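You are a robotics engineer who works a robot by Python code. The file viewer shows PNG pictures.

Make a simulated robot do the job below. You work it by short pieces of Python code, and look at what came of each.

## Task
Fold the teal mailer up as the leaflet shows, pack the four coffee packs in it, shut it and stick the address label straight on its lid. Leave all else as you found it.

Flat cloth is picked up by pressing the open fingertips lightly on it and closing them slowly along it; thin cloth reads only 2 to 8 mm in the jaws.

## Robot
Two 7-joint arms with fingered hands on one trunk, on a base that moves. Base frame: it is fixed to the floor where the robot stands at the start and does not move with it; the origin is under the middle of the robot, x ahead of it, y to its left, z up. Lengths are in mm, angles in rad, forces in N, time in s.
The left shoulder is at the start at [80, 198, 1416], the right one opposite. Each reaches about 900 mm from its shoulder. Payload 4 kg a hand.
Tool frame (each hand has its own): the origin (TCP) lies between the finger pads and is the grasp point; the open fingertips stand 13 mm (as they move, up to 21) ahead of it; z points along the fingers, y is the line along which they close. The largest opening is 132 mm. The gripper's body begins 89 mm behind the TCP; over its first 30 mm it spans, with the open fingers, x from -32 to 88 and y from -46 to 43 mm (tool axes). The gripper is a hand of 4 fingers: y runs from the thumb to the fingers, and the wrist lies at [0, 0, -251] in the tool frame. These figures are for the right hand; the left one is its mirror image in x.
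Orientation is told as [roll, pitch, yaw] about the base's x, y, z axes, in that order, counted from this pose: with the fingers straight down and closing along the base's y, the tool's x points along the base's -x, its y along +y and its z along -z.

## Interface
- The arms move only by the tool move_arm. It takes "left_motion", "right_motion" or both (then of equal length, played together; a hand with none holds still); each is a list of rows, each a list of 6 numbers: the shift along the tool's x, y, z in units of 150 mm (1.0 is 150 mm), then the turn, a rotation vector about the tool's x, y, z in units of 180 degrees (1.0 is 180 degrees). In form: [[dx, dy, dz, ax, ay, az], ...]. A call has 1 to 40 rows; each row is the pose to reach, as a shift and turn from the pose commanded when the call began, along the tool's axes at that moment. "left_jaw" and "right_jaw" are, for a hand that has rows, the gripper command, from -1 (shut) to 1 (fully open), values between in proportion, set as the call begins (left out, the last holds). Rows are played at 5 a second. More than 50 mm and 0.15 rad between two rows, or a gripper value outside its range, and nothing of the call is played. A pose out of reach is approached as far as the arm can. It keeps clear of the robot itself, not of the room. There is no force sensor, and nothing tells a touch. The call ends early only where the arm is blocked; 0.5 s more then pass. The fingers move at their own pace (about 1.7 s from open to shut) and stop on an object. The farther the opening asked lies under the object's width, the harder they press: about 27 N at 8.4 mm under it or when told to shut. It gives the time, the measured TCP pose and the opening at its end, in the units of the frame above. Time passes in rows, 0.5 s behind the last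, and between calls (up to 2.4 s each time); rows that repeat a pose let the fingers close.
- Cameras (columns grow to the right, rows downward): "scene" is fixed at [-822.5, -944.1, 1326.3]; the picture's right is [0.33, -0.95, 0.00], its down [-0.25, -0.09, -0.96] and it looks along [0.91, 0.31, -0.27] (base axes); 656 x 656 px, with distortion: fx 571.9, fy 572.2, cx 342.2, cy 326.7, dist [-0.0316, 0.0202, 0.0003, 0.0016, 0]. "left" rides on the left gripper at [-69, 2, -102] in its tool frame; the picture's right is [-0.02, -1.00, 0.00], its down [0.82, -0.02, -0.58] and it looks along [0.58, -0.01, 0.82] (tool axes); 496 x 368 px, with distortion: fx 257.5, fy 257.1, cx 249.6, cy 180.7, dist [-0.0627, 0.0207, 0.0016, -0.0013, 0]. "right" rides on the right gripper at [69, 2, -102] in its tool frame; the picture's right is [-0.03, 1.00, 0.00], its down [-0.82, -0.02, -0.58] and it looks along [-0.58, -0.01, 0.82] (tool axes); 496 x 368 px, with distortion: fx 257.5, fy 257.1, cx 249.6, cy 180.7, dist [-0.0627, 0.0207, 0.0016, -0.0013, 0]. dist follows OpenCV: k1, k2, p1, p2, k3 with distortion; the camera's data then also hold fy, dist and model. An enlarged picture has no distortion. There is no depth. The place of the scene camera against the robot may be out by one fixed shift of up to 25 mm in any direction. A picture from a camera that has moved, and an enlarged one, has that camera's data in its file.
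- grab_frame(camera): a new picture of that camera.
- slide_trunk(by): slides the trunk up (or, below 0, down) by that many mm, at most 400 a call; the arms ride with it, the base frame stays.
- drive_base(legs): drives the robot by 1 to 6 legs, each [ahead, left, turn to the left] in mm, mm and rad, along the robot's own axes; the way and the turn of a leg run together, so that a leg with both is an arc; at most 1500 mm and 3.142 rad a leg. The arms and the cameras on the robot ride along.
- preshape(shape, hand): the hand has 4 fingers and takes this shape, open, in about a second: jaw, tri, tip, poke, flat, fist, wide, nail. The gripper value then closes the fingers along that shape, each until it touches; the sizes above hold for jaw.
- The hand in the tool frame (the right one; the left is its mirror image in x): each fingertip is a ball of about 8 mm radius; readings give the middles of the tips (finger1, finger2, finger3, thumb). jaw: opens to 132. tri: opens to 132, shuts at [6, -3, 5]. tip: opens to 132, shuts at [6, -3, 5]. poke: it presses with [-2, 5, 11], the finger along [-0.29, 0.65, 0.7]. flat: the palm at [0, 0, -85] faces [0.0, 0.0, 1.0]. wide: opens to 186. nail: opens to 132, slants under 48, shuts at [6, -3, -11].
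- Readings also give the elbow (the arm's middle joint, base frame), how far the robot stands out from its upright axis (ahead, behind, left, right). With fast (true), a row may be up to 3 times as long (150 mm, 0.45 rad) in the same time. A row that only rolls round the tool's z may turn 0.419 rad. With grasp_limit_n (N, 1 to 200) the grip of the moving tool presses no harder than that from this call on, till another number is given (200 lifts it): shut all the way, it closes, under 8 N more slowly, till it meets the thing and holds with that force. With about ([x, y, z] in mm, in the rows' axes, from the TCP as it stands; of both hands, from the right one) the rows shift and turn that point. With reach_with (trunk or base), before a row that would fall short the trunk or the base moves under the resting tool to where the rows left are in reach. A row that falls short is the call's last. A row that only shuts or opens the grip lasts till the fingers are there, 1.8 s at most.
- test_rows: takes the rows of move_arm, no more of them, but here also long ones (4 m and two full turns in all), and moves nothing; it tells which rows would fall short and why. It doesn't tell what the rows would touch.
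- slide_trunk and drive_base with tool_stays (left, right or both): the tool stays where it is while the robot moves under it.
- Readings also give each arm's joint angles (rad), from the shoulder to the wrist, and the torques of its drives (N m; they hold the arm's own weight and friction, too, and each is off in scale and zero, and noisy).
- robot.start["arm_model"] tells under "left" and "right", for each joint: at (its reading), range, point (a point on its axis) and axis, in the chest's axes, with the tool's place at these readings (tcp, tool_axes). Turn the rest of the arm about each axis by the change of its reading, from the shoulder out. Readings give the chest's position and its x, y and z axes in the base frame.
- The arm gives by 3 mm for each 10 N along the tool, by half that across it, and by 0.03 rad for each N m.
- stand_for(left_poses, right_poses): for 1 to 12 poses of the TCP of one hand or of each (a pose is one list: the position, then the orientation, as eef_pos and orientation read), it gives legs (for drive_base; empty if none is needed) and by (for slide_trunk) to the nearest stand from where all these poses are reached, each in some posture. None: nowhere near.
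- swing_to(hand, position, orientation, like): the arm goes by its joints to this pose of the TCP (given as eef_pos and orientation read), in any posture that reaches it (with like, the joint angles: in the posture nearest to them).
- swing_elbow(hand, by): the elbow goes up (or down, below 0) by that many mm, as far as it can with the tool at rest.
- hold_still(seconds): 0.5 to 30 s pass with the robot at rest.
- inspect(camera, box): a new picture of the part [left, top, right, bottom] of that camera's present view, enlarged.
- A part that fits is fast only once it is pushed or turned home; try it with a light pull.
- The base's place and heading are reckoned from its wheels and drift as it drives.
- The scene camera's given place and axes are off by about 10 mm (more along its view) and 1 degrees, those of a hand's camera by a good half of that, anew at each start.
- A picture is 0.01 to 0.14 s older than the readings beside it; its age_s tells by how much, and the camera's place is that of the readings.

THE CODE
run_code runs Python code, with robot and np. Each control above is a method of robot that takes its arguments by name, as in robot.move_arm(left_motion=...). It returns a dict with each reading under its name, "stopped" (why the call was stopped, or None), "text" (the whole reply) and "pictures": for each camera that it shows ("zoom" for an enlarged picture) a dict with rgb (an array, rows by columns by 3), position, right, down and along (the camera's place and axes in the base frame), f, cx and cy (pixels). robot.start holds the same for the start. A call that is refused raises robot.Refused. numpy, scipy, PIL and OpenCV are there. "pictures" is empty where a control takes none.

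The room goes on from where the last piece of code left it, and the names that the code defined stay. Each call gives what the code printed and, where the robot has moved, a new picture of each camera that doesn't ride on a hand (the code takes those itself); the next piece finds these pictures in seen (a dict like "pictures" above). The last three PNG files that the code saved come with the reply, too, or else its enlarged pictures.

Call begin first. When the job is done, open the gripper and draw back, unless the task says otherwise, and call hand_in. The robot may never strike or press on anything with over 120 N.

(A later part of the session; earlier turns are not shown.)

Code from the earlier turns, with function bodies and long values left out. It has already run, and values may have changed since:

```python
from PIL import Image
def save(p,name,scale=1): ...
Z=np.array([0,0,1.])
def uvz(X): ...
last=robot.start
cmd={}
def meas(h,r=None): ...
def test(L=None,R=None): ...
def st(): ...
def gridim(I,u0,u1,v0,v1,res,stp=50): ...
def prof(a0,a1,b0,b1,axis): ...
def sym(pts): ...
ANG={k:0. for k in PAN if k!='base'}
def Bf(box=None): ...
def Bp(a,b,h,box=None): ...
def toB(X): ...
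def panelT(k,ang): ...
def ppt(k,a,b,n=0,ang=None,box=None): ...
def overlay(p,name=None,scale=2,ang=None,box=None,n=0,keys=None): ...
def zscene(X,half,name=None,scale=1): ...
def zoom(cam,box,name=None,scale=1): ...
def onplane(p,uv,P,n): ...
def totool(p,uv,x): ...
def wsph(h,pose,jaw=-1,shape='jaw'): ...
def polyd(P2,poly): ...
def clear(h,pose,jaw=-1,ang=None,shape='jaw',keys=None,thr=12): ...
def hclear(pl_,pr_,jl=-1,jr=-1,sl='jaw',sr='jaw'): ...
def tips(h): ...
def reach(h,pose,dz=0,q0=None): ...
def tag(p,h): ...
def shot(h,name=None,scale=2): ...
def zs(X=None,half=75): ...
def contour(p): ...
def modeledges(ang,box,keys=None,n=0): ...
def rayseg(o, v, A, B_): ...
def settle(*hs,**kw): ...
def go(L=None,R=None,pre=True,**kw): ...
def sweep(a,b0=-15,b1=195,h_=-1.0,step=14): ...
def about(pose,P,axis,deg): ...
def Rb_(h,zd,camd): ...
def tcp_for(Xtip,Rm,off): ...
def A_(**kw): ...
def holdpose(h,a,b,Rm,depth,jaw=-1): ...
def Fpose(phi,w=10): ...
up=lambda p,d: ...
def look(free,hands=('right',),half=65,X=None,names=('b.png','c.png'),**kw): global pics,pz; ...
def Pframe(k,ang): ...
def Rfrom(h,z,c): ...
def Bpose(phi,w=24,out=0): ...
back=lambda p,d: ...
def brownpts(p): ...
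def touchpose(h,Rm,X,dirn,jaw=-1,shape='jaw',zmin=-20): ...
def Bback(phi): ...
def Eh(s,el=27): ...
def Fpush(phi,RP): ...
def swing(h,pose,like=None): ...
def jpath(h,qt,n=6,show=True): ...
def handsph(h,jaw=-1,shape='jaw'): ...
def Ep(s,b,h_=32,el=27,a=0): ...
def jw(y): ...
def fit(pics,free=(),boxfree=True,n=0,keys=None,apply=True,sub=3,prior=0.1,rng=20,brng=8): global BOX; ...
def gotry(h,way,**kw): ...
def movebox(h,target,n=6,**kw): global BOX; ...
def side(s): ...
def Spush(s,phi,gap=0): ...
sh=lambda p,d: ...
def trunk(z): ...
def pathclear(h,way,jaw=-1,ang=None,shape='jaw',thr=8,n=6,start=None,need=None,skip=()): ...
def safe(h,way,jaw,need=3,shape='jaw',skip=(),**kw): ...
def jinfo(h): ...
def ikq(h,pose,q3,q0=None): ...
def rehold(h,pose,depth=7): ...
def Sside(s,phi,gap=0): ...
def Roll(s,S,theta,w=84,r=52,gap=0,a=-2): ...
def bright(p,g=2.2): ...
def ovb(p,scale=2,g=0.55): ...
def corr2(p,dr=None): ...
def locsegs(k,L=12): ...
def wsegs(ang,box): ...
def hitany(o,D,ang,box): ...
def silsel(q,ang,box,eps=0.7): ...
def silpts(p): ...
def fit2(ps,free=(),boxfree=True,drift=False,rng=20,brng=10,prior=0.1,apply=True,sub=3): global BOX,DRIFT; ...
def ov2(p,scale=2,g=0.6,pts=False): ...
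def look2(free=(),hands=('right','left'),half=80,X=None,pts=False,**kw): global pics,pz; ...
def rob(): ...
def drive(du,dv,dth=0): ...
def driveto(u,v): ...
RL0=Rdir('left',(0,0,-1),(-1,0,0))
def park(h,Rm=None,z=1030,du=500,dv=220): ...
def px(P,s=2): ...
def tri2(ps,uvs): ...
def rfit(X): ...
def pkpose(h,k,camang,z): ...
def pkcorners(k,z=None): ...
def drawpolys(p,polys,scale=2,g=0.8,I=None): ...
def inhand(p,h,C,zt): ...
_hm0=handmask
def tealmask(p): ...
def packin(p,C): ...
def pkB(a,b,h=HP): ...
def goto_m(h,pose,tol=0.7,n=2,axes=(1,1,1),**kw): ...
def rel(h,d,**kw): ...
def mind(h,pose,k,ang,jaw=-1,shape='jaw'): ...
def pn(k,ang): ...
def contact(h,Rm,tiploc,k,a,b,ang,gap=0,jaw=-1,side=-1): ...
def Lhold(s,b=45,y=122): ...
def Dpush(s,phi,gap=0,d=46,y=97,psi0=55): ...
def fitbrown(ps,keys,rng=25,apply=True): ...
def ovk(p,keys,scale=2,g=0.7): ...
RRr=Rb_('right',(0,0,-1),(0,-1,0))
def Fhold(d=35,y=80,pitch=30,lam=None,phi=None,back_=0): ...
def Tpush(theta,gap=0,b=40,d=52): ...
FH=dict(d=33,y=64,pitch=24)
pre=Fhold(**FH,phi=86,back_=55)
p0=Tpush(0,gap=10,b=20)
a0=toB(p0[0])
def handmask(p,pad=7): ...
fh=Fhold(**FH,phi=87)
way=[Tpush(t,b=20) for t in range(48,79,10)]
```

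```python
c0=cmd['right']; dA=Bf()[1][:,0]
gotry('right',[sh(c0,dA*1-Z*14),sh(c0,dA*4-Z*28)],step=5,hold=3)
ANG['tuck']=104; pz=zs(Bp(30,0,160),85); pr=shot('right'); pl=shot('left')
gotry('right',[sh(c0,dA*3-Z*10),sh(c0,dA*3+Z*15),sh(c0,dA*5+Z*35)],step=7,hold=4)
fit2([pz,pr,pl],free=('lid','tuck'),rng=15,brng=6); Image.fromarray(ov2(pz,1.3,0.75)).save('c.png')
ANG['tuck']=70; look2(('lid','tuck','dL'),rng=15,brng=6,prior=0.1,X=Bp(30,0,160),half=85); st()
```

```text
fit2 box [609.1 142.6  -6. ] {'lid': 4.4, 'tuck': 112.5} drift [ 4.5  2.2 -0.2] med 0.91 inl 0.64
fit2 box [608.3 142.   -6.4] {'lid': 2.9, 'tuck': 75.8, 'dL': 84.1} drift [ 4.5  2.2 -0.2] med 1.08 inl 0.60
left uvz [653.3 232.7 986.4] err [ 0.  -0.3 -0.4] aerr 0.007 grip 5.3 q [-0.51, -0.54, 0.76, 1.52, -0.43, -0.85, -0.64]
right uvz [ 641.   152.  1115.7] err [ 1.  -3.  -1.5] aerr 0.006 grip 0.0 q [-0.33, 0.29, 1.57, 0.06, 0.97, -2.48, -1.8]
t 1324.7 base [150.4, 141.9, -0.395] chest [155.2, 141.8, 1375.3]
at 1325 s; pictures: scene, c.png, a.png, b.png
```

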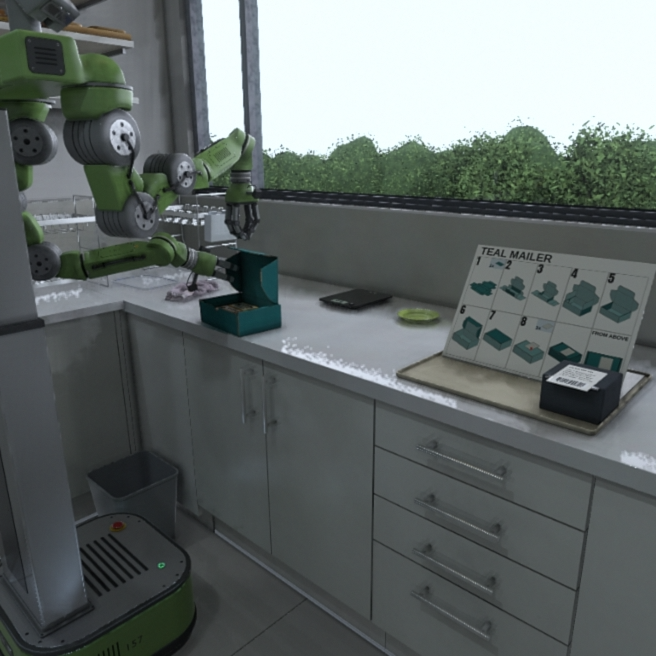

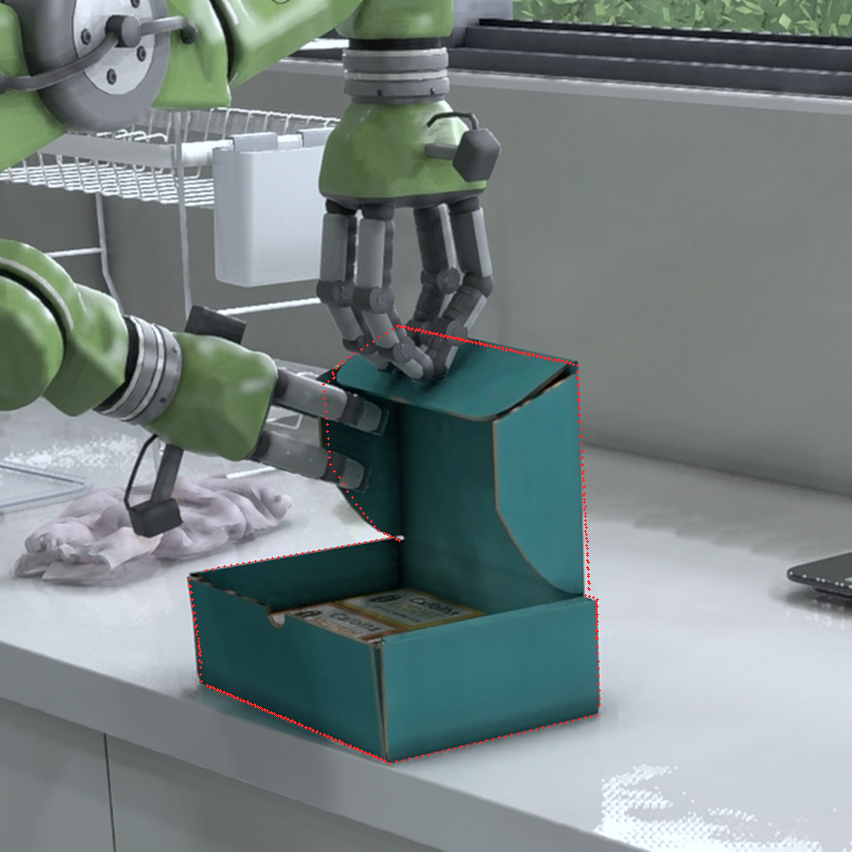

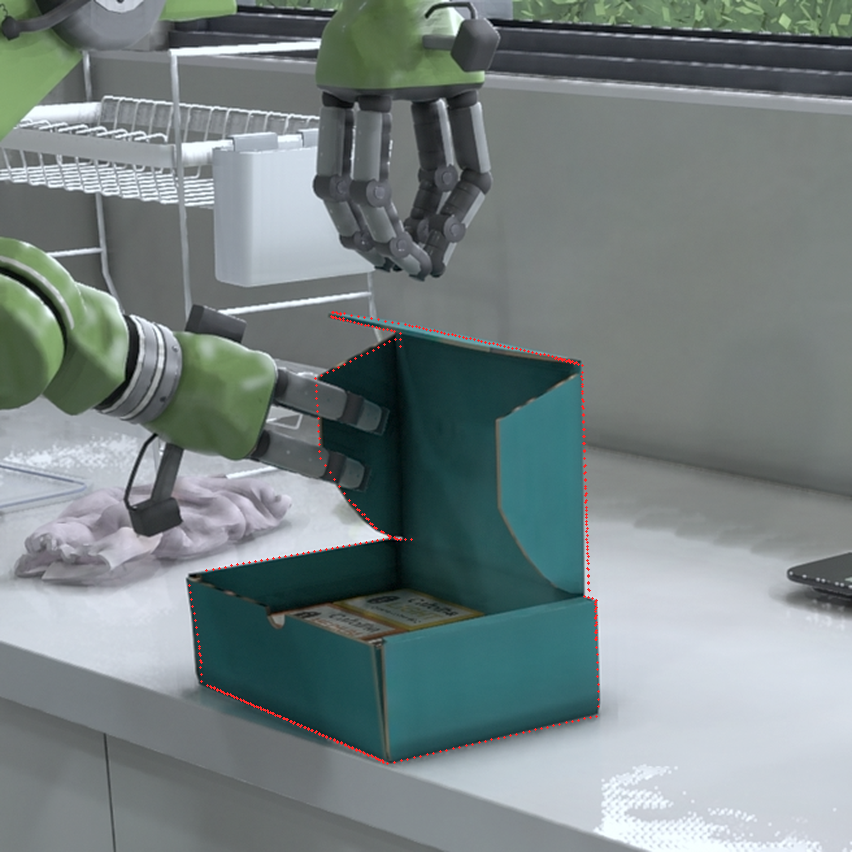

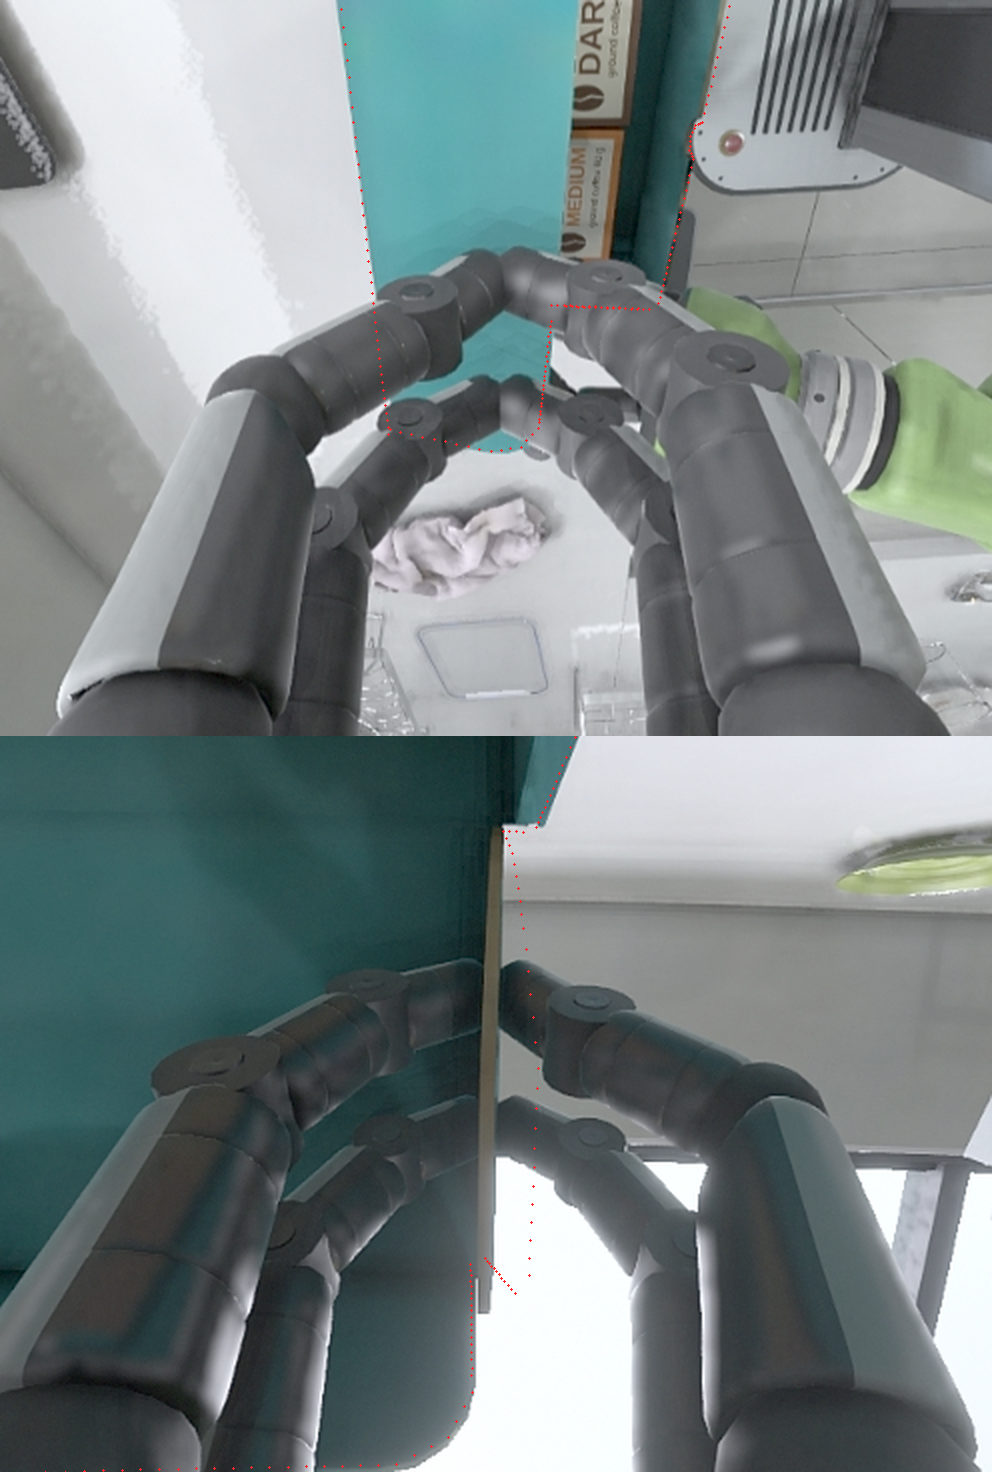

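```python
ANG['dL']=95; fit2([pz]+pics,free=('lid','tuck','B'),rng=4,brng=3,prior=0.2)
bax=Bf()[1][:,1]; Ph=ppt('lid',140,0,0); cL=cmd['left']; l0=ANG['lid']
for dl in (0,10,15,20,25,30):
    p=about(cL,Ph,-bax,dl); print(dl,np.round(toB(p[0]),0),clear('left',p,-1,A_(lid=l0+dl),thr=20))
print(test(L=[about(cL,Ph,-bax,dl) for dl in (8,16,24)])[:300]); print(last['left_elbow'], uvz(np.array(last['left_elbow'])))
```

```text
fit2 box [608.4 141.7  -6.1] {'lid': -1.1, 'tuck': 77.0, 'B': 89.8} drift [ 4.5  2.2 -0.2] med 0.94 inl 0.62
0 [ 35.  96. 136.] {'lid': 16.9, 'dL': -5.4}
10 [ 24.  96. 128.] {'F': 9.5, 'lid': 16.9, 'eFL': 15.5, 'dL': -5.4, 'SL': 19.0, 'TL': 19.3, 'IL': 19.3}
15 [ 19.  96. 124.] {'F': 4.4, 'lid': 16.9, 'eFL': 10.7, 'dL': -5.4, 'SL': 15.6, 'TL': 16.1, 'IL': 16.1}
20 [ 14.  96. 119.] {'F': 4.6, 'lid': 16.9, 'eFL': 10.6, 'dL': -5.4, 'SL': 15.2, 'TL': 17.5, 'IL': 16.0}
25 [ 10.  96. 114.] {'F': 4.1, 'lid': 16.9, 'eFL': 10.1, 'dL': -5.4, 'SL': 13.8, 'TL': 16.2, 'IL': 14.9}
30 [  6.  96. 108.] {'base': 14.9, 'F': 2.0, 'lid': 16.9, 'eFL': 8.6, 'dL': -5.4, 'SL': 7.1, 'TL': 7.7, 'IL': 11.9, 'counter': 6.5}
every row is in reach
left fingertips at the last pose, as now bent (base frame): [[673.0, -31.0, 949.0], [672.0, -30.0, 985.0], [679.0, -19.0, 984.0], [677.0, -20.0, 947.0]]
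[293.8, 306.5, 1076.9] [ 153.5  395.9 1076.9]
at 1325 s; pictures: scene
```

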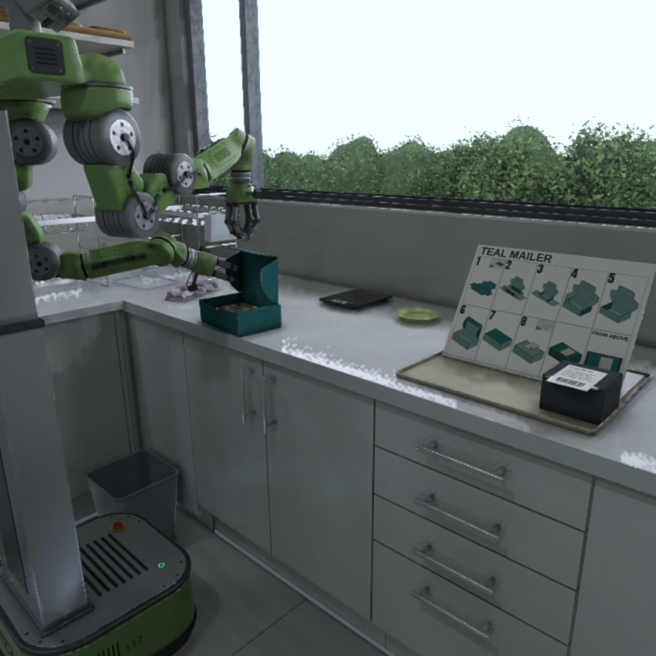

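```python
gotry('left',cmd['left'],lj=-0.35,hold=5); ANG['dL']=86
safe('left',[back(cmd['left'],48)],-0.35,step=10,need=0)
pl0=shot('left')
RLl=Rb_('left',(0,0,-1),(0,1,0)); RRr=Rb_('right',(0,0,-1),(0,-1,0))
safe('right',[(Bp(40,-110,270),RRr)],-1)
safe('left',[(Bp(-35,125,190),cmd['left'][1]),(Bp(-20,190,215),RL0)],-0.35,step=20)
safe('left',[(Bp(10,190,230),RLl)],0.6,step=20); gotry('right',[(Bp(10,-190,230),RRr)],rj=0.6,hold=3)
look2(('lid','tuck','dL','dR','B'),rng=6,brng=4,prior=0.15,X=Bp(30,0,130),half=75); st()
Image.fromarray(np.vstack([ovk(p,['dR','dL','tuck']) for p in pics])).save('b.png'); Image.fromarray(ovk(pl0,['dL'])).save('c.png')
```

```text
fit2 box [608.8 141.7  -5.3] {'lid': -4.0, 'tuck': 74.9, 'dL': 91.2, 'dR': 88.0, 'B': 92.0} drift [ 4.5  2.2 -0.2] med 0.73 inl 0.75
left uvz [ 640.3  328.1 1082.4] err [ 1.8 -1.5  1.2] aerr 0.002 grip 104.8 q [-0.12, 0.08, 1.39, 0.56, 1.18, -2.73, -1.95]
right uvz [ 599.8  -53.3 1077.3] err [ 1.6 -5.  -3.9] aerr 0.007 grip 101.8 q [0.11, -0.18, 1.65, 0.53, 1.13, -2.67, -2.02]
t 1339.4 base [150.4, 141.9, -0.395] chest [156.2, 140.5, 1382.7]
at 1339 s; pictures: scene, a.png, b.png, c.png
```

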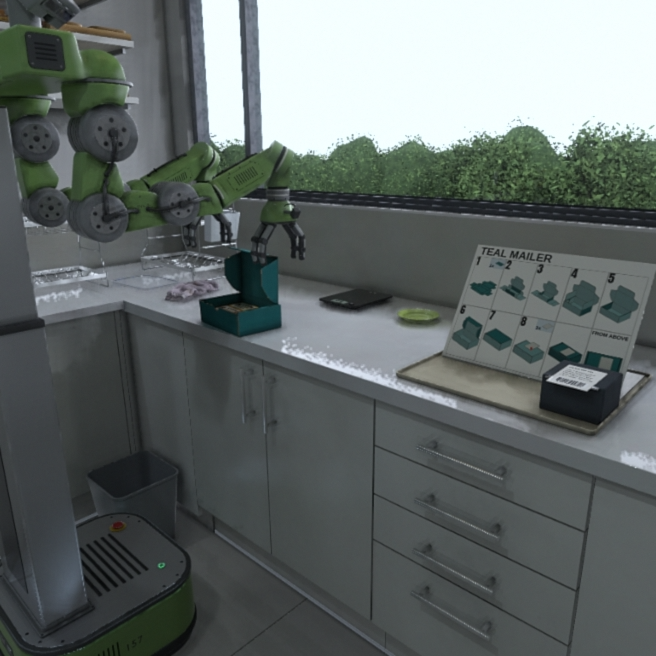

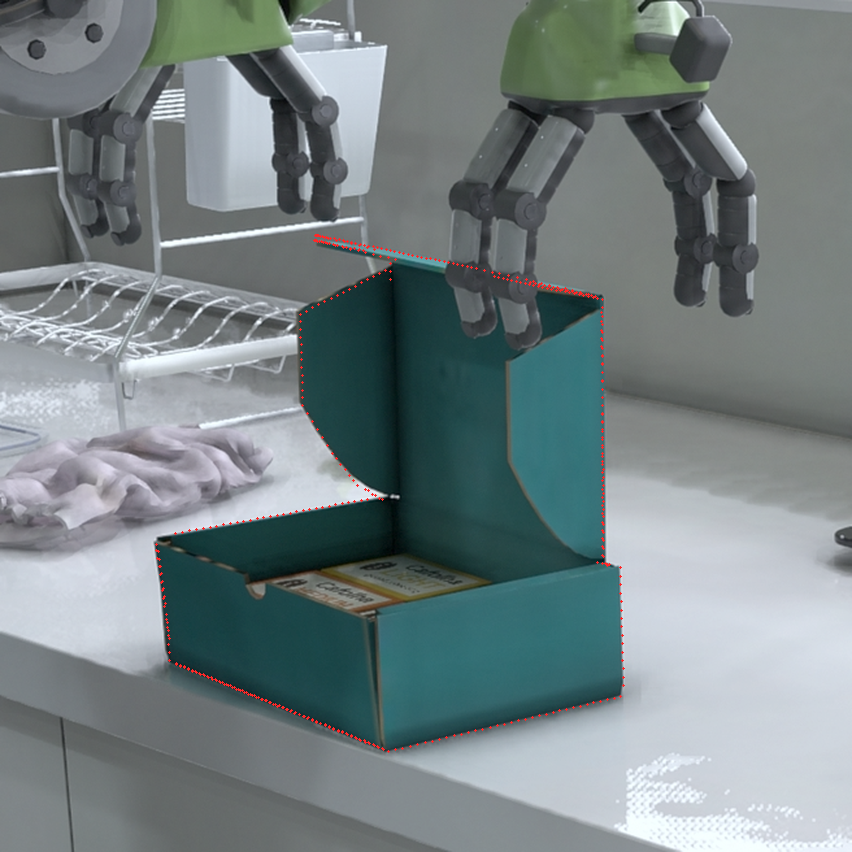

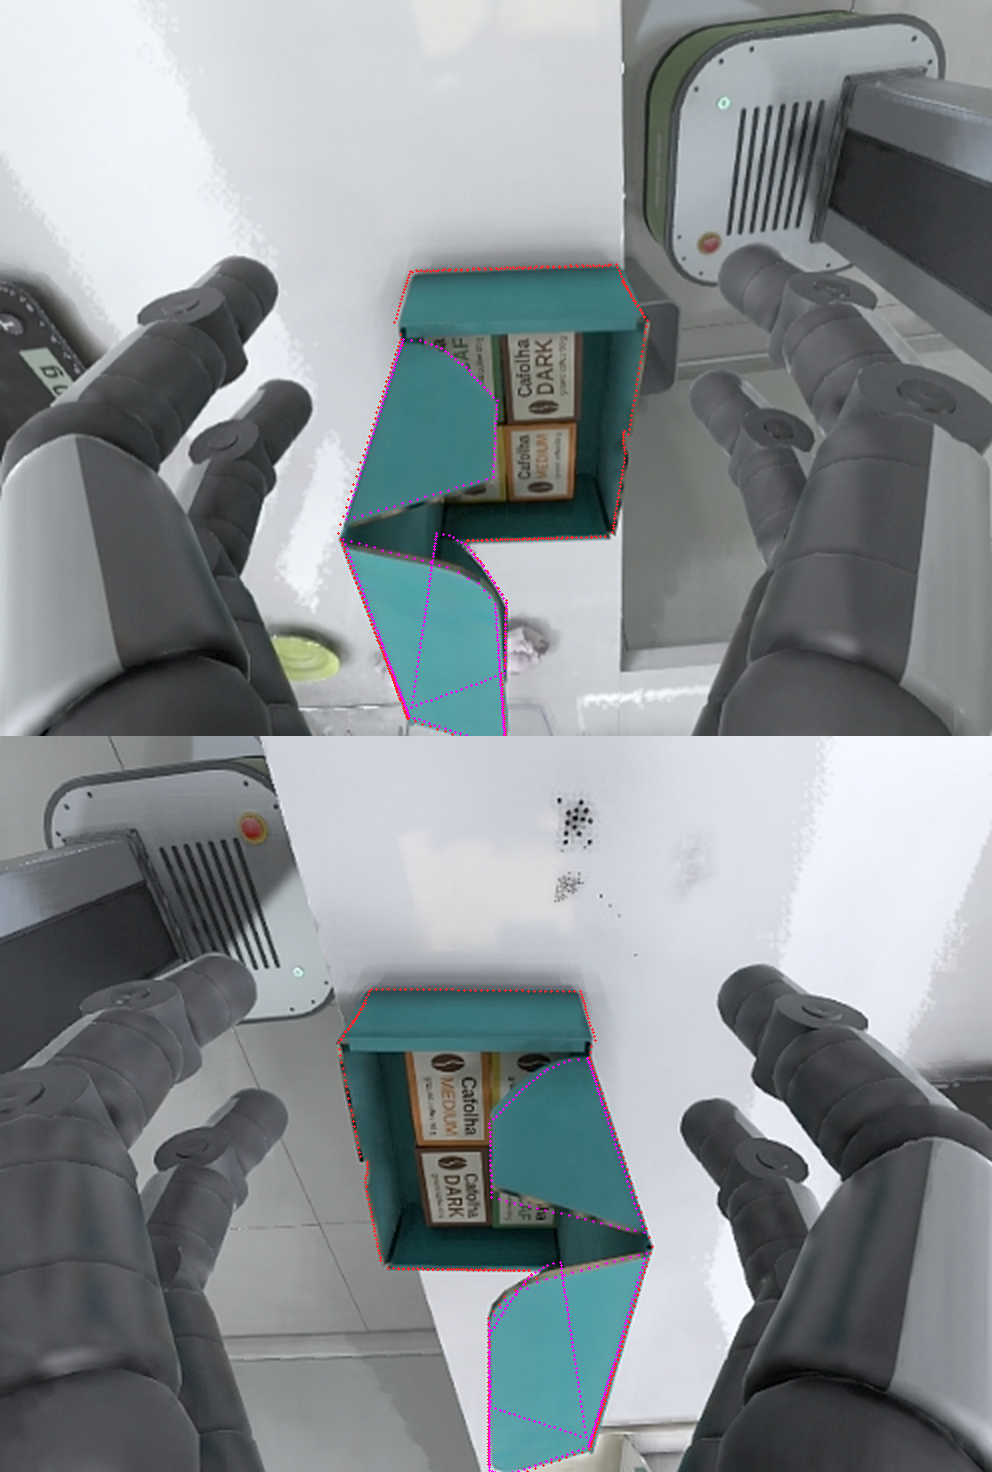

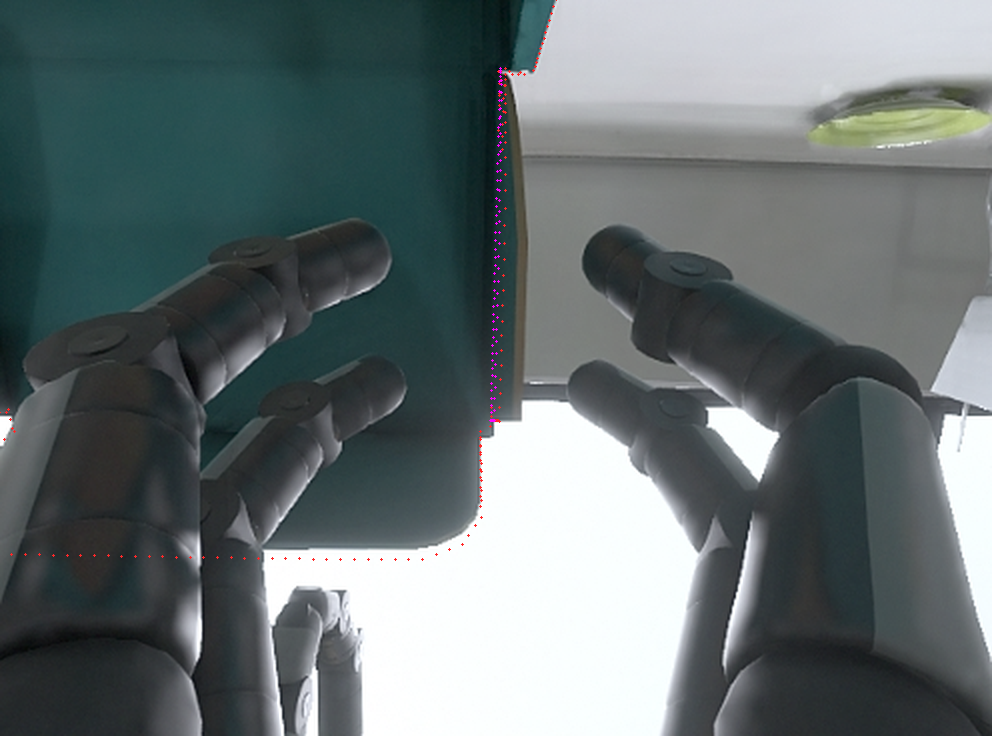

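```python
ANG.update(B=90.5,lid=-2.0,dL=85.5,dR=88,tuck=76)
def LA(lam,**kw): return A_(lid=lam-(ANG['B']-90),**kw)
def Lpush(lam,gap=0,b=-30,y=126,h='right'):
    return contact(h,Rb_(h,(0,0,-1),(0,-1 if h=='right' else 1,0)),(0,0,5),'lid',140+y,b,LA(lam),gap)
def Dguide(lam,phi=91,gap=0,d=46,y=97):
    t=np.radians(14); cam=np.array([0,1.,0]); Rm=Rb_('left',np.array([0,0,-1])*np.cos(t)-cam*np.sin(t),cam); return contact('left',Rm,(18,0,5),'dL',140+y,97+d,LA(lam,dL=phi),gap)
for lam in (-1.5,12,24,36,50,60):
    p=Lpush(lam); g=Dguide(min(lam,36)); print(lam,np.round(toB(p[0]),0),np.round(mind('right',p,'lid',LA(lam))[1],0),clear('right',p,-1,LA(lam)),'| guide',np.round(toB(g[0]),0),clear('left',g,-1,LA(min(lam,36),dL=91)),hclear(g,p))
RLl=Rb_('left',(0,0,-1),(0,1,0)); RRr=Rb_('right',(0,0,-1),(0,-1,0))
p0=Lpush(-1.5,gap=10); a0=toB(p0[0])
go(L=cmd['left'],R=cmd['right'],lj=-1,rj=-1,hold=7)
safe('right',[(Bp(a0[0],-170,a0[2]+10),RRr),p0],-1); safe('left',[Dguide(-1.5,85.5,gap=35),Dguide(-1.5,85.5,gap=6)],-1,step=15); settle('left','right')
go(L=[Dguide(-1.5,88),Dguide(0,91),Dguide(6),Dguide(12)],R=[Lpush(-1.5,gap=3),Lpush(0),Lpush(6),Lpush(12)],step=5,hold=1)
ANG.update(LA(12,dL=91)); look2(('lid',),rng=10,brng=12,prior=0.1,X=Bp(20,0,130),half=75); st()
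```

```text
-1.5 [110. -30. 199.] [284. -12. -10.] {'lid': 0.0, 'tuck': 0.0} | guide [ 27. 124. 167.] {'lid': 8.9, 'tuck': 10.6, 'dL': -0.0} 108.1
12 [ 73. -30. 203.] [284. -48. -10.] {'lid': 0.0, 'tuck': 0.0} | guide [  6. 124. 154.] {'lid': 6.1, 'dL': 0.0} 105.0
24 [ 40. -30. 198.] [285. -12.  -9.] {'lid': 0.0, 'tuck': 0.0} | guide [-11. 124. 139.] {'lid': 5.0, 'dL': 0.0} 99.4
36 [ 11. -30. 186.] [283. -12. -10.] {'lid': 0.0, 'tuck': 0.0} | guide [-23. 124. 120.] {'lid': 4.7, 'tuck': 11.8, 'dL': 0.0} 95.5
50 [-17. -30. 165.] [278. -48. -10.] {'lid': -0.0, 'tuck': 0.0} | guide [-23. 124. 120.] {'lid': 4.7, 'tuck': 11.8, 'dL': 0.0} 86.1
60 [-32. -30. 147.] [271. -12. -10.] {'lid': 0.0, 'tuck': 0.7} | guide [-23. 124. 120.] {'lid': 4.7, 'tuck': 11.8, 'dL': 0.0} 81.4
  seg 1 {'dL': 6.0}
fit2 box [608.1 142.3  -4.8] {'lid': 10.2} drift [ 4.5  2.2 -0.2] med 0.73 inl 0.78
left uvz [ 625.1  266.5 1005.7] err [-0.8  1.4  0.2] aerr 0.005 grip 0.0 q [-0.13, -0.04, 1.26, 0.66, 1.14, -2.36, -2.14]
right uvz [ 678.4  103.5 1055.2] err [ 0.1 -1.6  1.3] aerr 0.006 grip 0.1 q [-0.22, 0.3, 1.18, 0.42, 0.94, -2.43, -1.89]
t 1354.6 base [150.4, 141.9, -0.395] chest [156.7, 140.2, 1382.6]
at 1355 s; pictures: scene, a.png, b.png
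```

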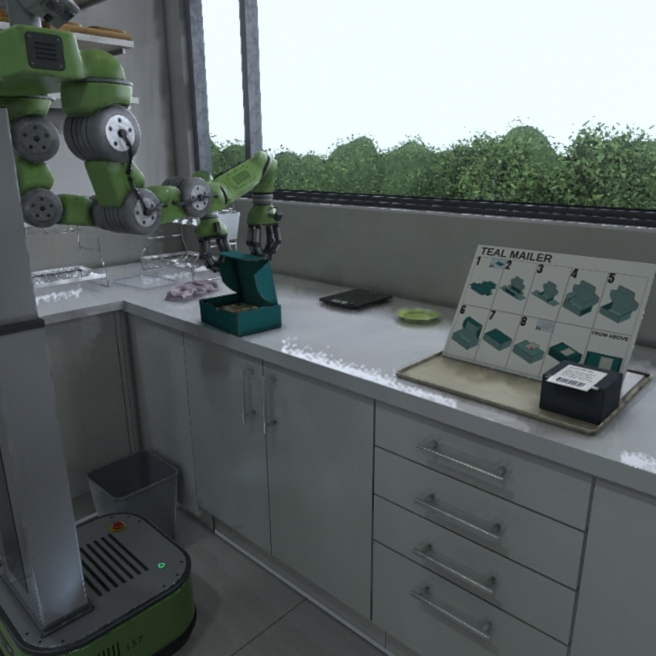

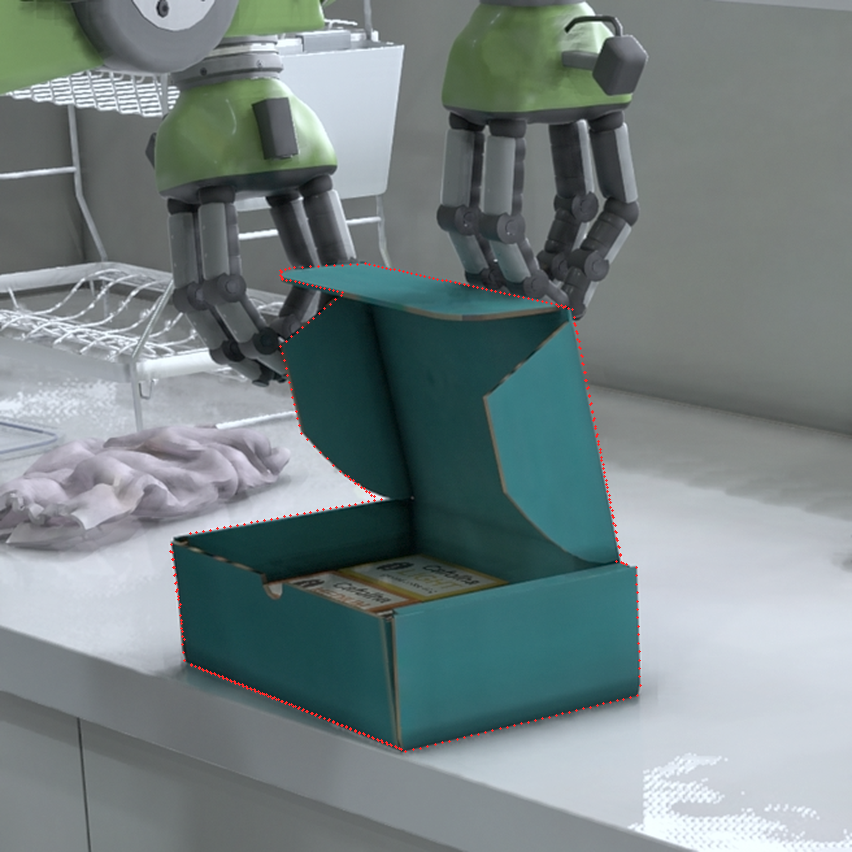

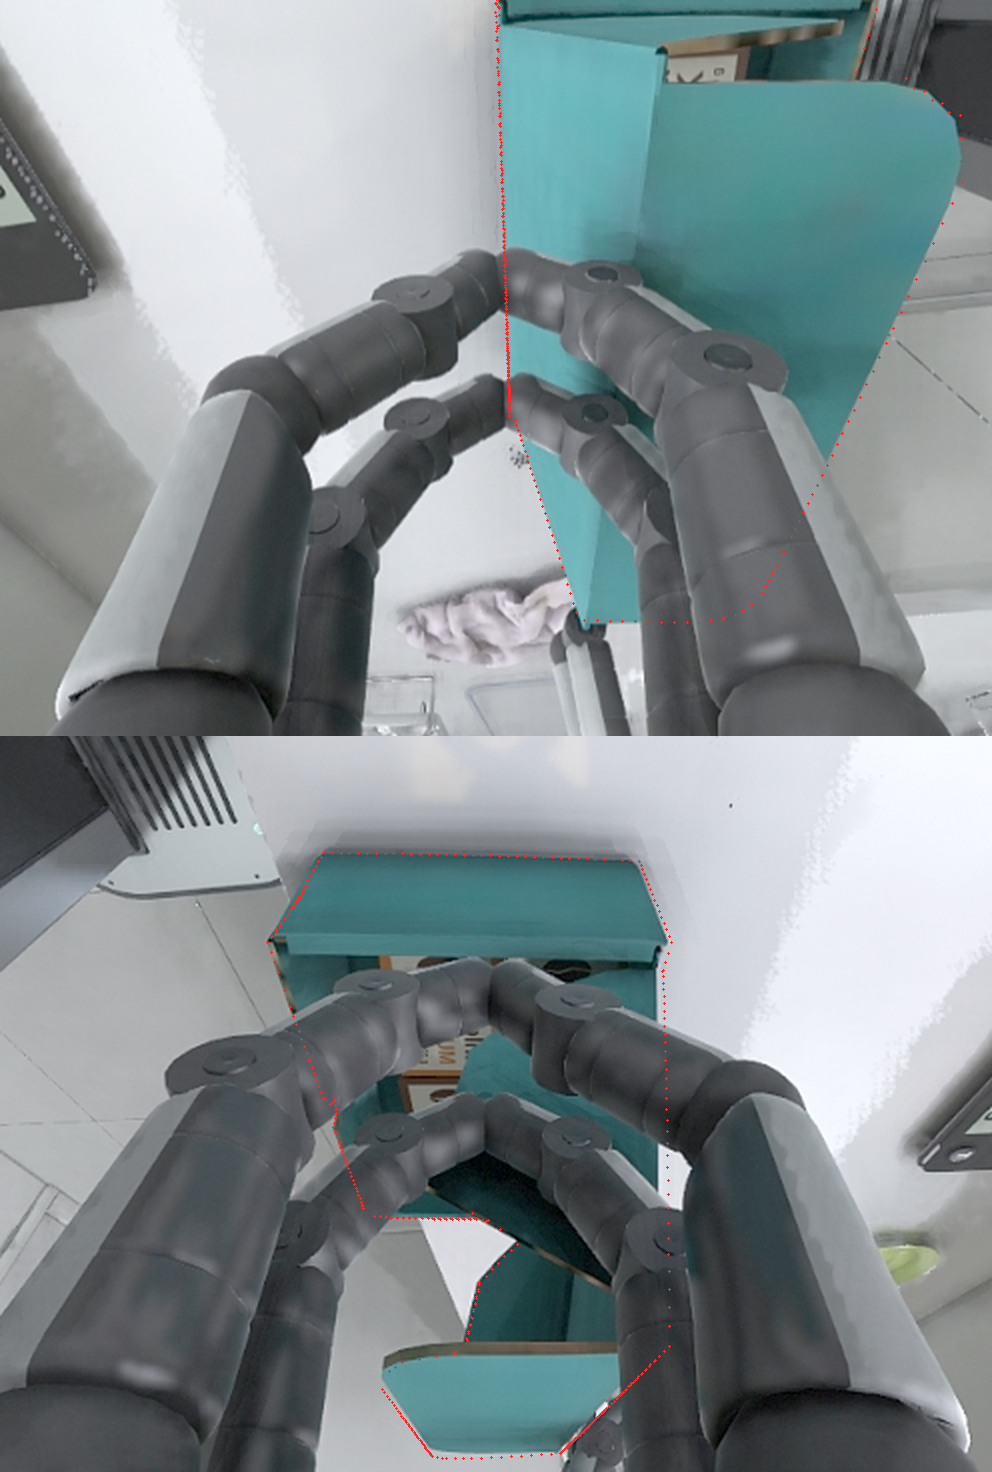

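```python
ls=(16,20,24,29,34)
go(L=[Dguide(l,92) for l in ls],R=[Lpush(l) for l in ls],step=5,hold=1)
ANG.update(LA(33,dL=91)); look2(('lid',),rng=10,brng=12,prior=0.1,X=Bp(10,0,110),half=65); st()
save(bright(pz,1.4),'c.png',1.3)
```

```text
fit2 box [607.6 143.4  -4.3] {'lid': 32.9} drift [ 4.5  2.2 -0.2] med 0.89 inl 0.74
left uvz [596.6 268.5 973.5] err [-0.2  1.  -1.2] aerr 0.003 grip 0.0 q [-0.13, -0.2, 1.27, 0.78, 1.09, -2.3, -2.18]
right uvz [ 620.6  110.3 1041.3] err [-0.7 -0.9  1.8] aerr 0.005 grip 0.1 q [-0.26, -0.02, 1.42, 0.52, 0.97, -2.48, -1.83]
t 1358.0 base [150.4, 141.9, -0.395] chest [154.8, 142.3, 1383.1]
at 1358 s; pictures: scene, a.png, b.png, c.png
```

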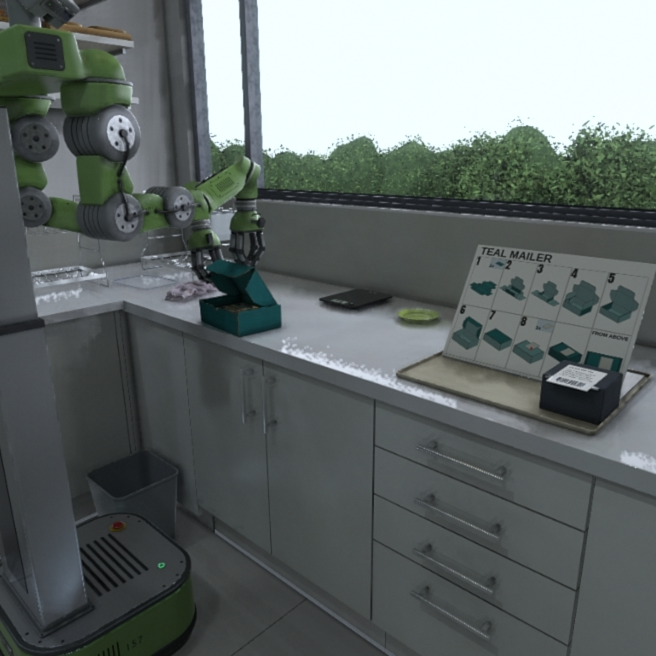

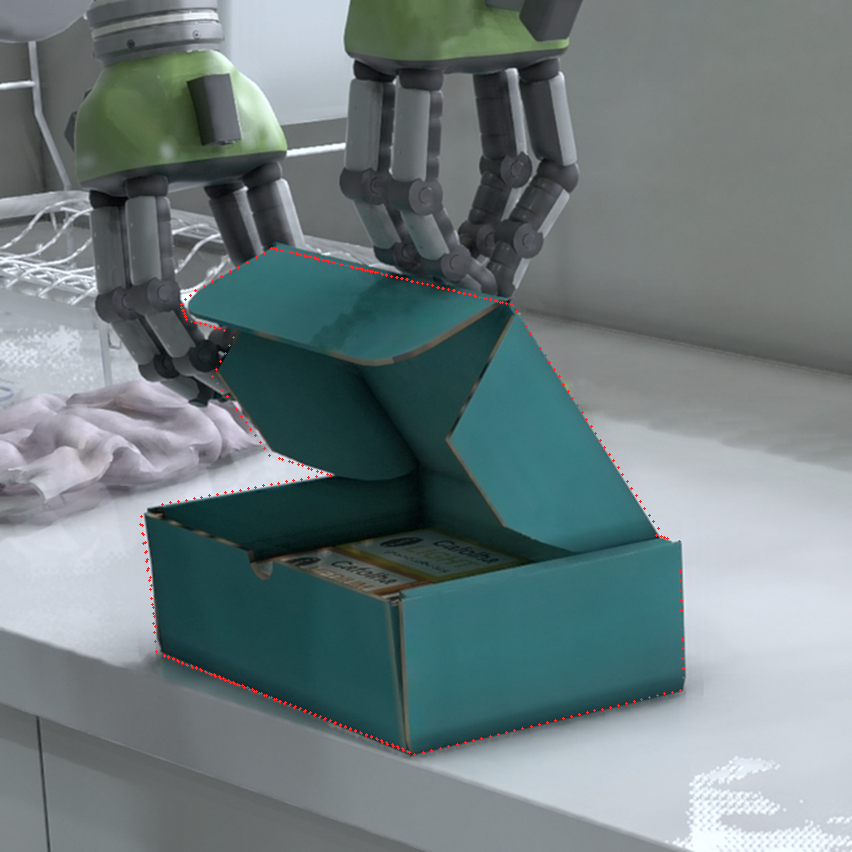

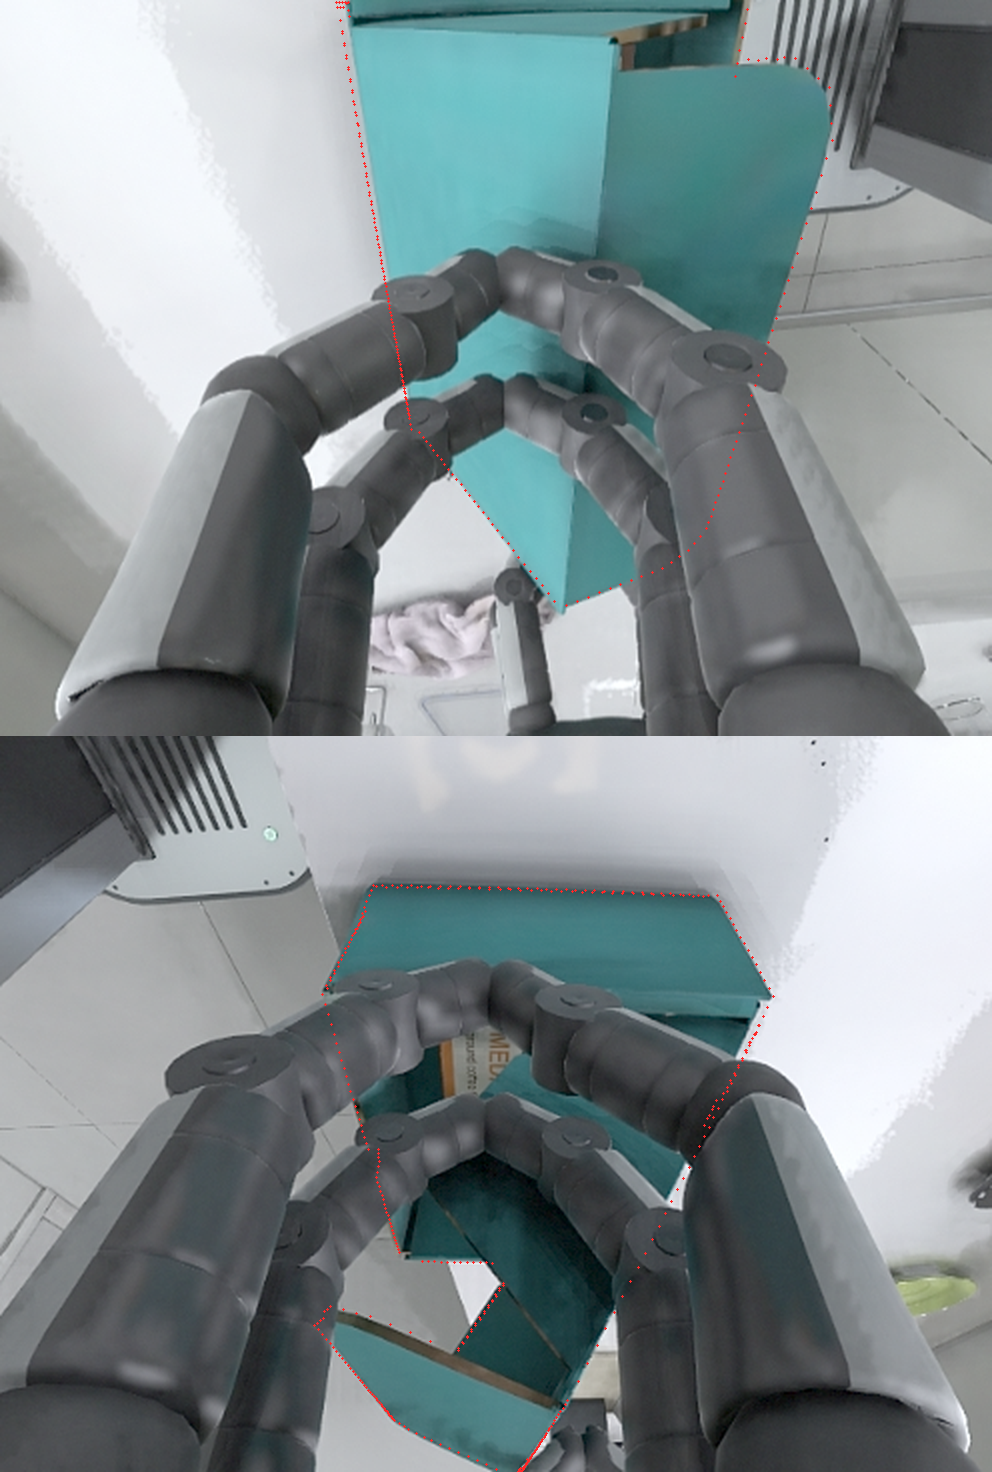

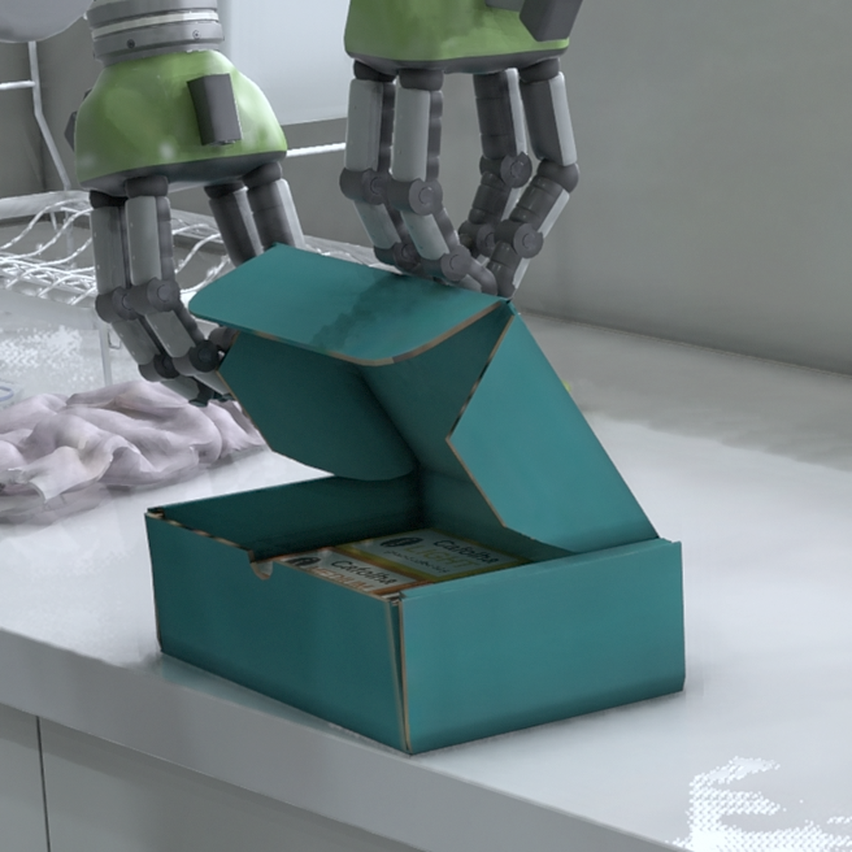

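```python
ls=(38,42,46)
print([clear('left',Dguide(l,92),-1,LA(l,dL=92)) for l in ls])
go(L=[Dguide(l,92) for l in ls],R=[Lpush(l) for l in ls],step=5,hold=1)
bB=Bf()[1]
gotry('left',[sh(cmd['left'],bB@np.array([0,25,5])),sh(cmd['left'],bB@np.array([0,50,40]))],step=8)
gotry('right',[Lpush(l) for l in (50,54,58)],step=5,hold=1)
ANG.update(LA(57,dL=88.5))
RLl=Rb_('left',(0,0,-1),(0,1,0)); safe('left',[(Bp(-30,170,150),RLl)],0.6,hold=4)
look2(('lid','tuck'),rng=10,brng=8,prior=0.1,X=Bp(0,0,90),half=60); st()
save(bright(pz,1.4),'c.png',1.3)
```

```text
[{'lid': 4.0, 'tuck': 10.5, 'dL': -0.0}, {'lid': 3.9, 'tuck': 9.5, 'dL': 0.0}, {'lid': 3.9, 'tuck': 9.0, 'dL': -0.0}]
fit2 box [606.5 142.5  -5.7] {'lid': 57.2, 'tuck': 78.2} drift [ 4.5  2.2 -0.2] med 0.56 inl 0.81
left uvz [ 591.7  314.3 1001.5] err [ 1.2 -0.9  0.3] aerr 0.010 grip 101.5 q [-0.17, -0.24, 1.38, 0.79, 0.96, -2.47, -2.08]
right uvz [ 576.4  115.6 1002.6] err [ 0.3 -0.1  0.4] aerr 0.003 grip 0.1 q [-0.3, -0.28, 1.48, 0.69, 0.92, -2.41, -1.85]
t 1365.7 base [150.4, 141.9, -0.395] chest [154.6, 142.5, 1383.1]
at 1366 s; pictures: scene, a.png, b.png, c.png
```

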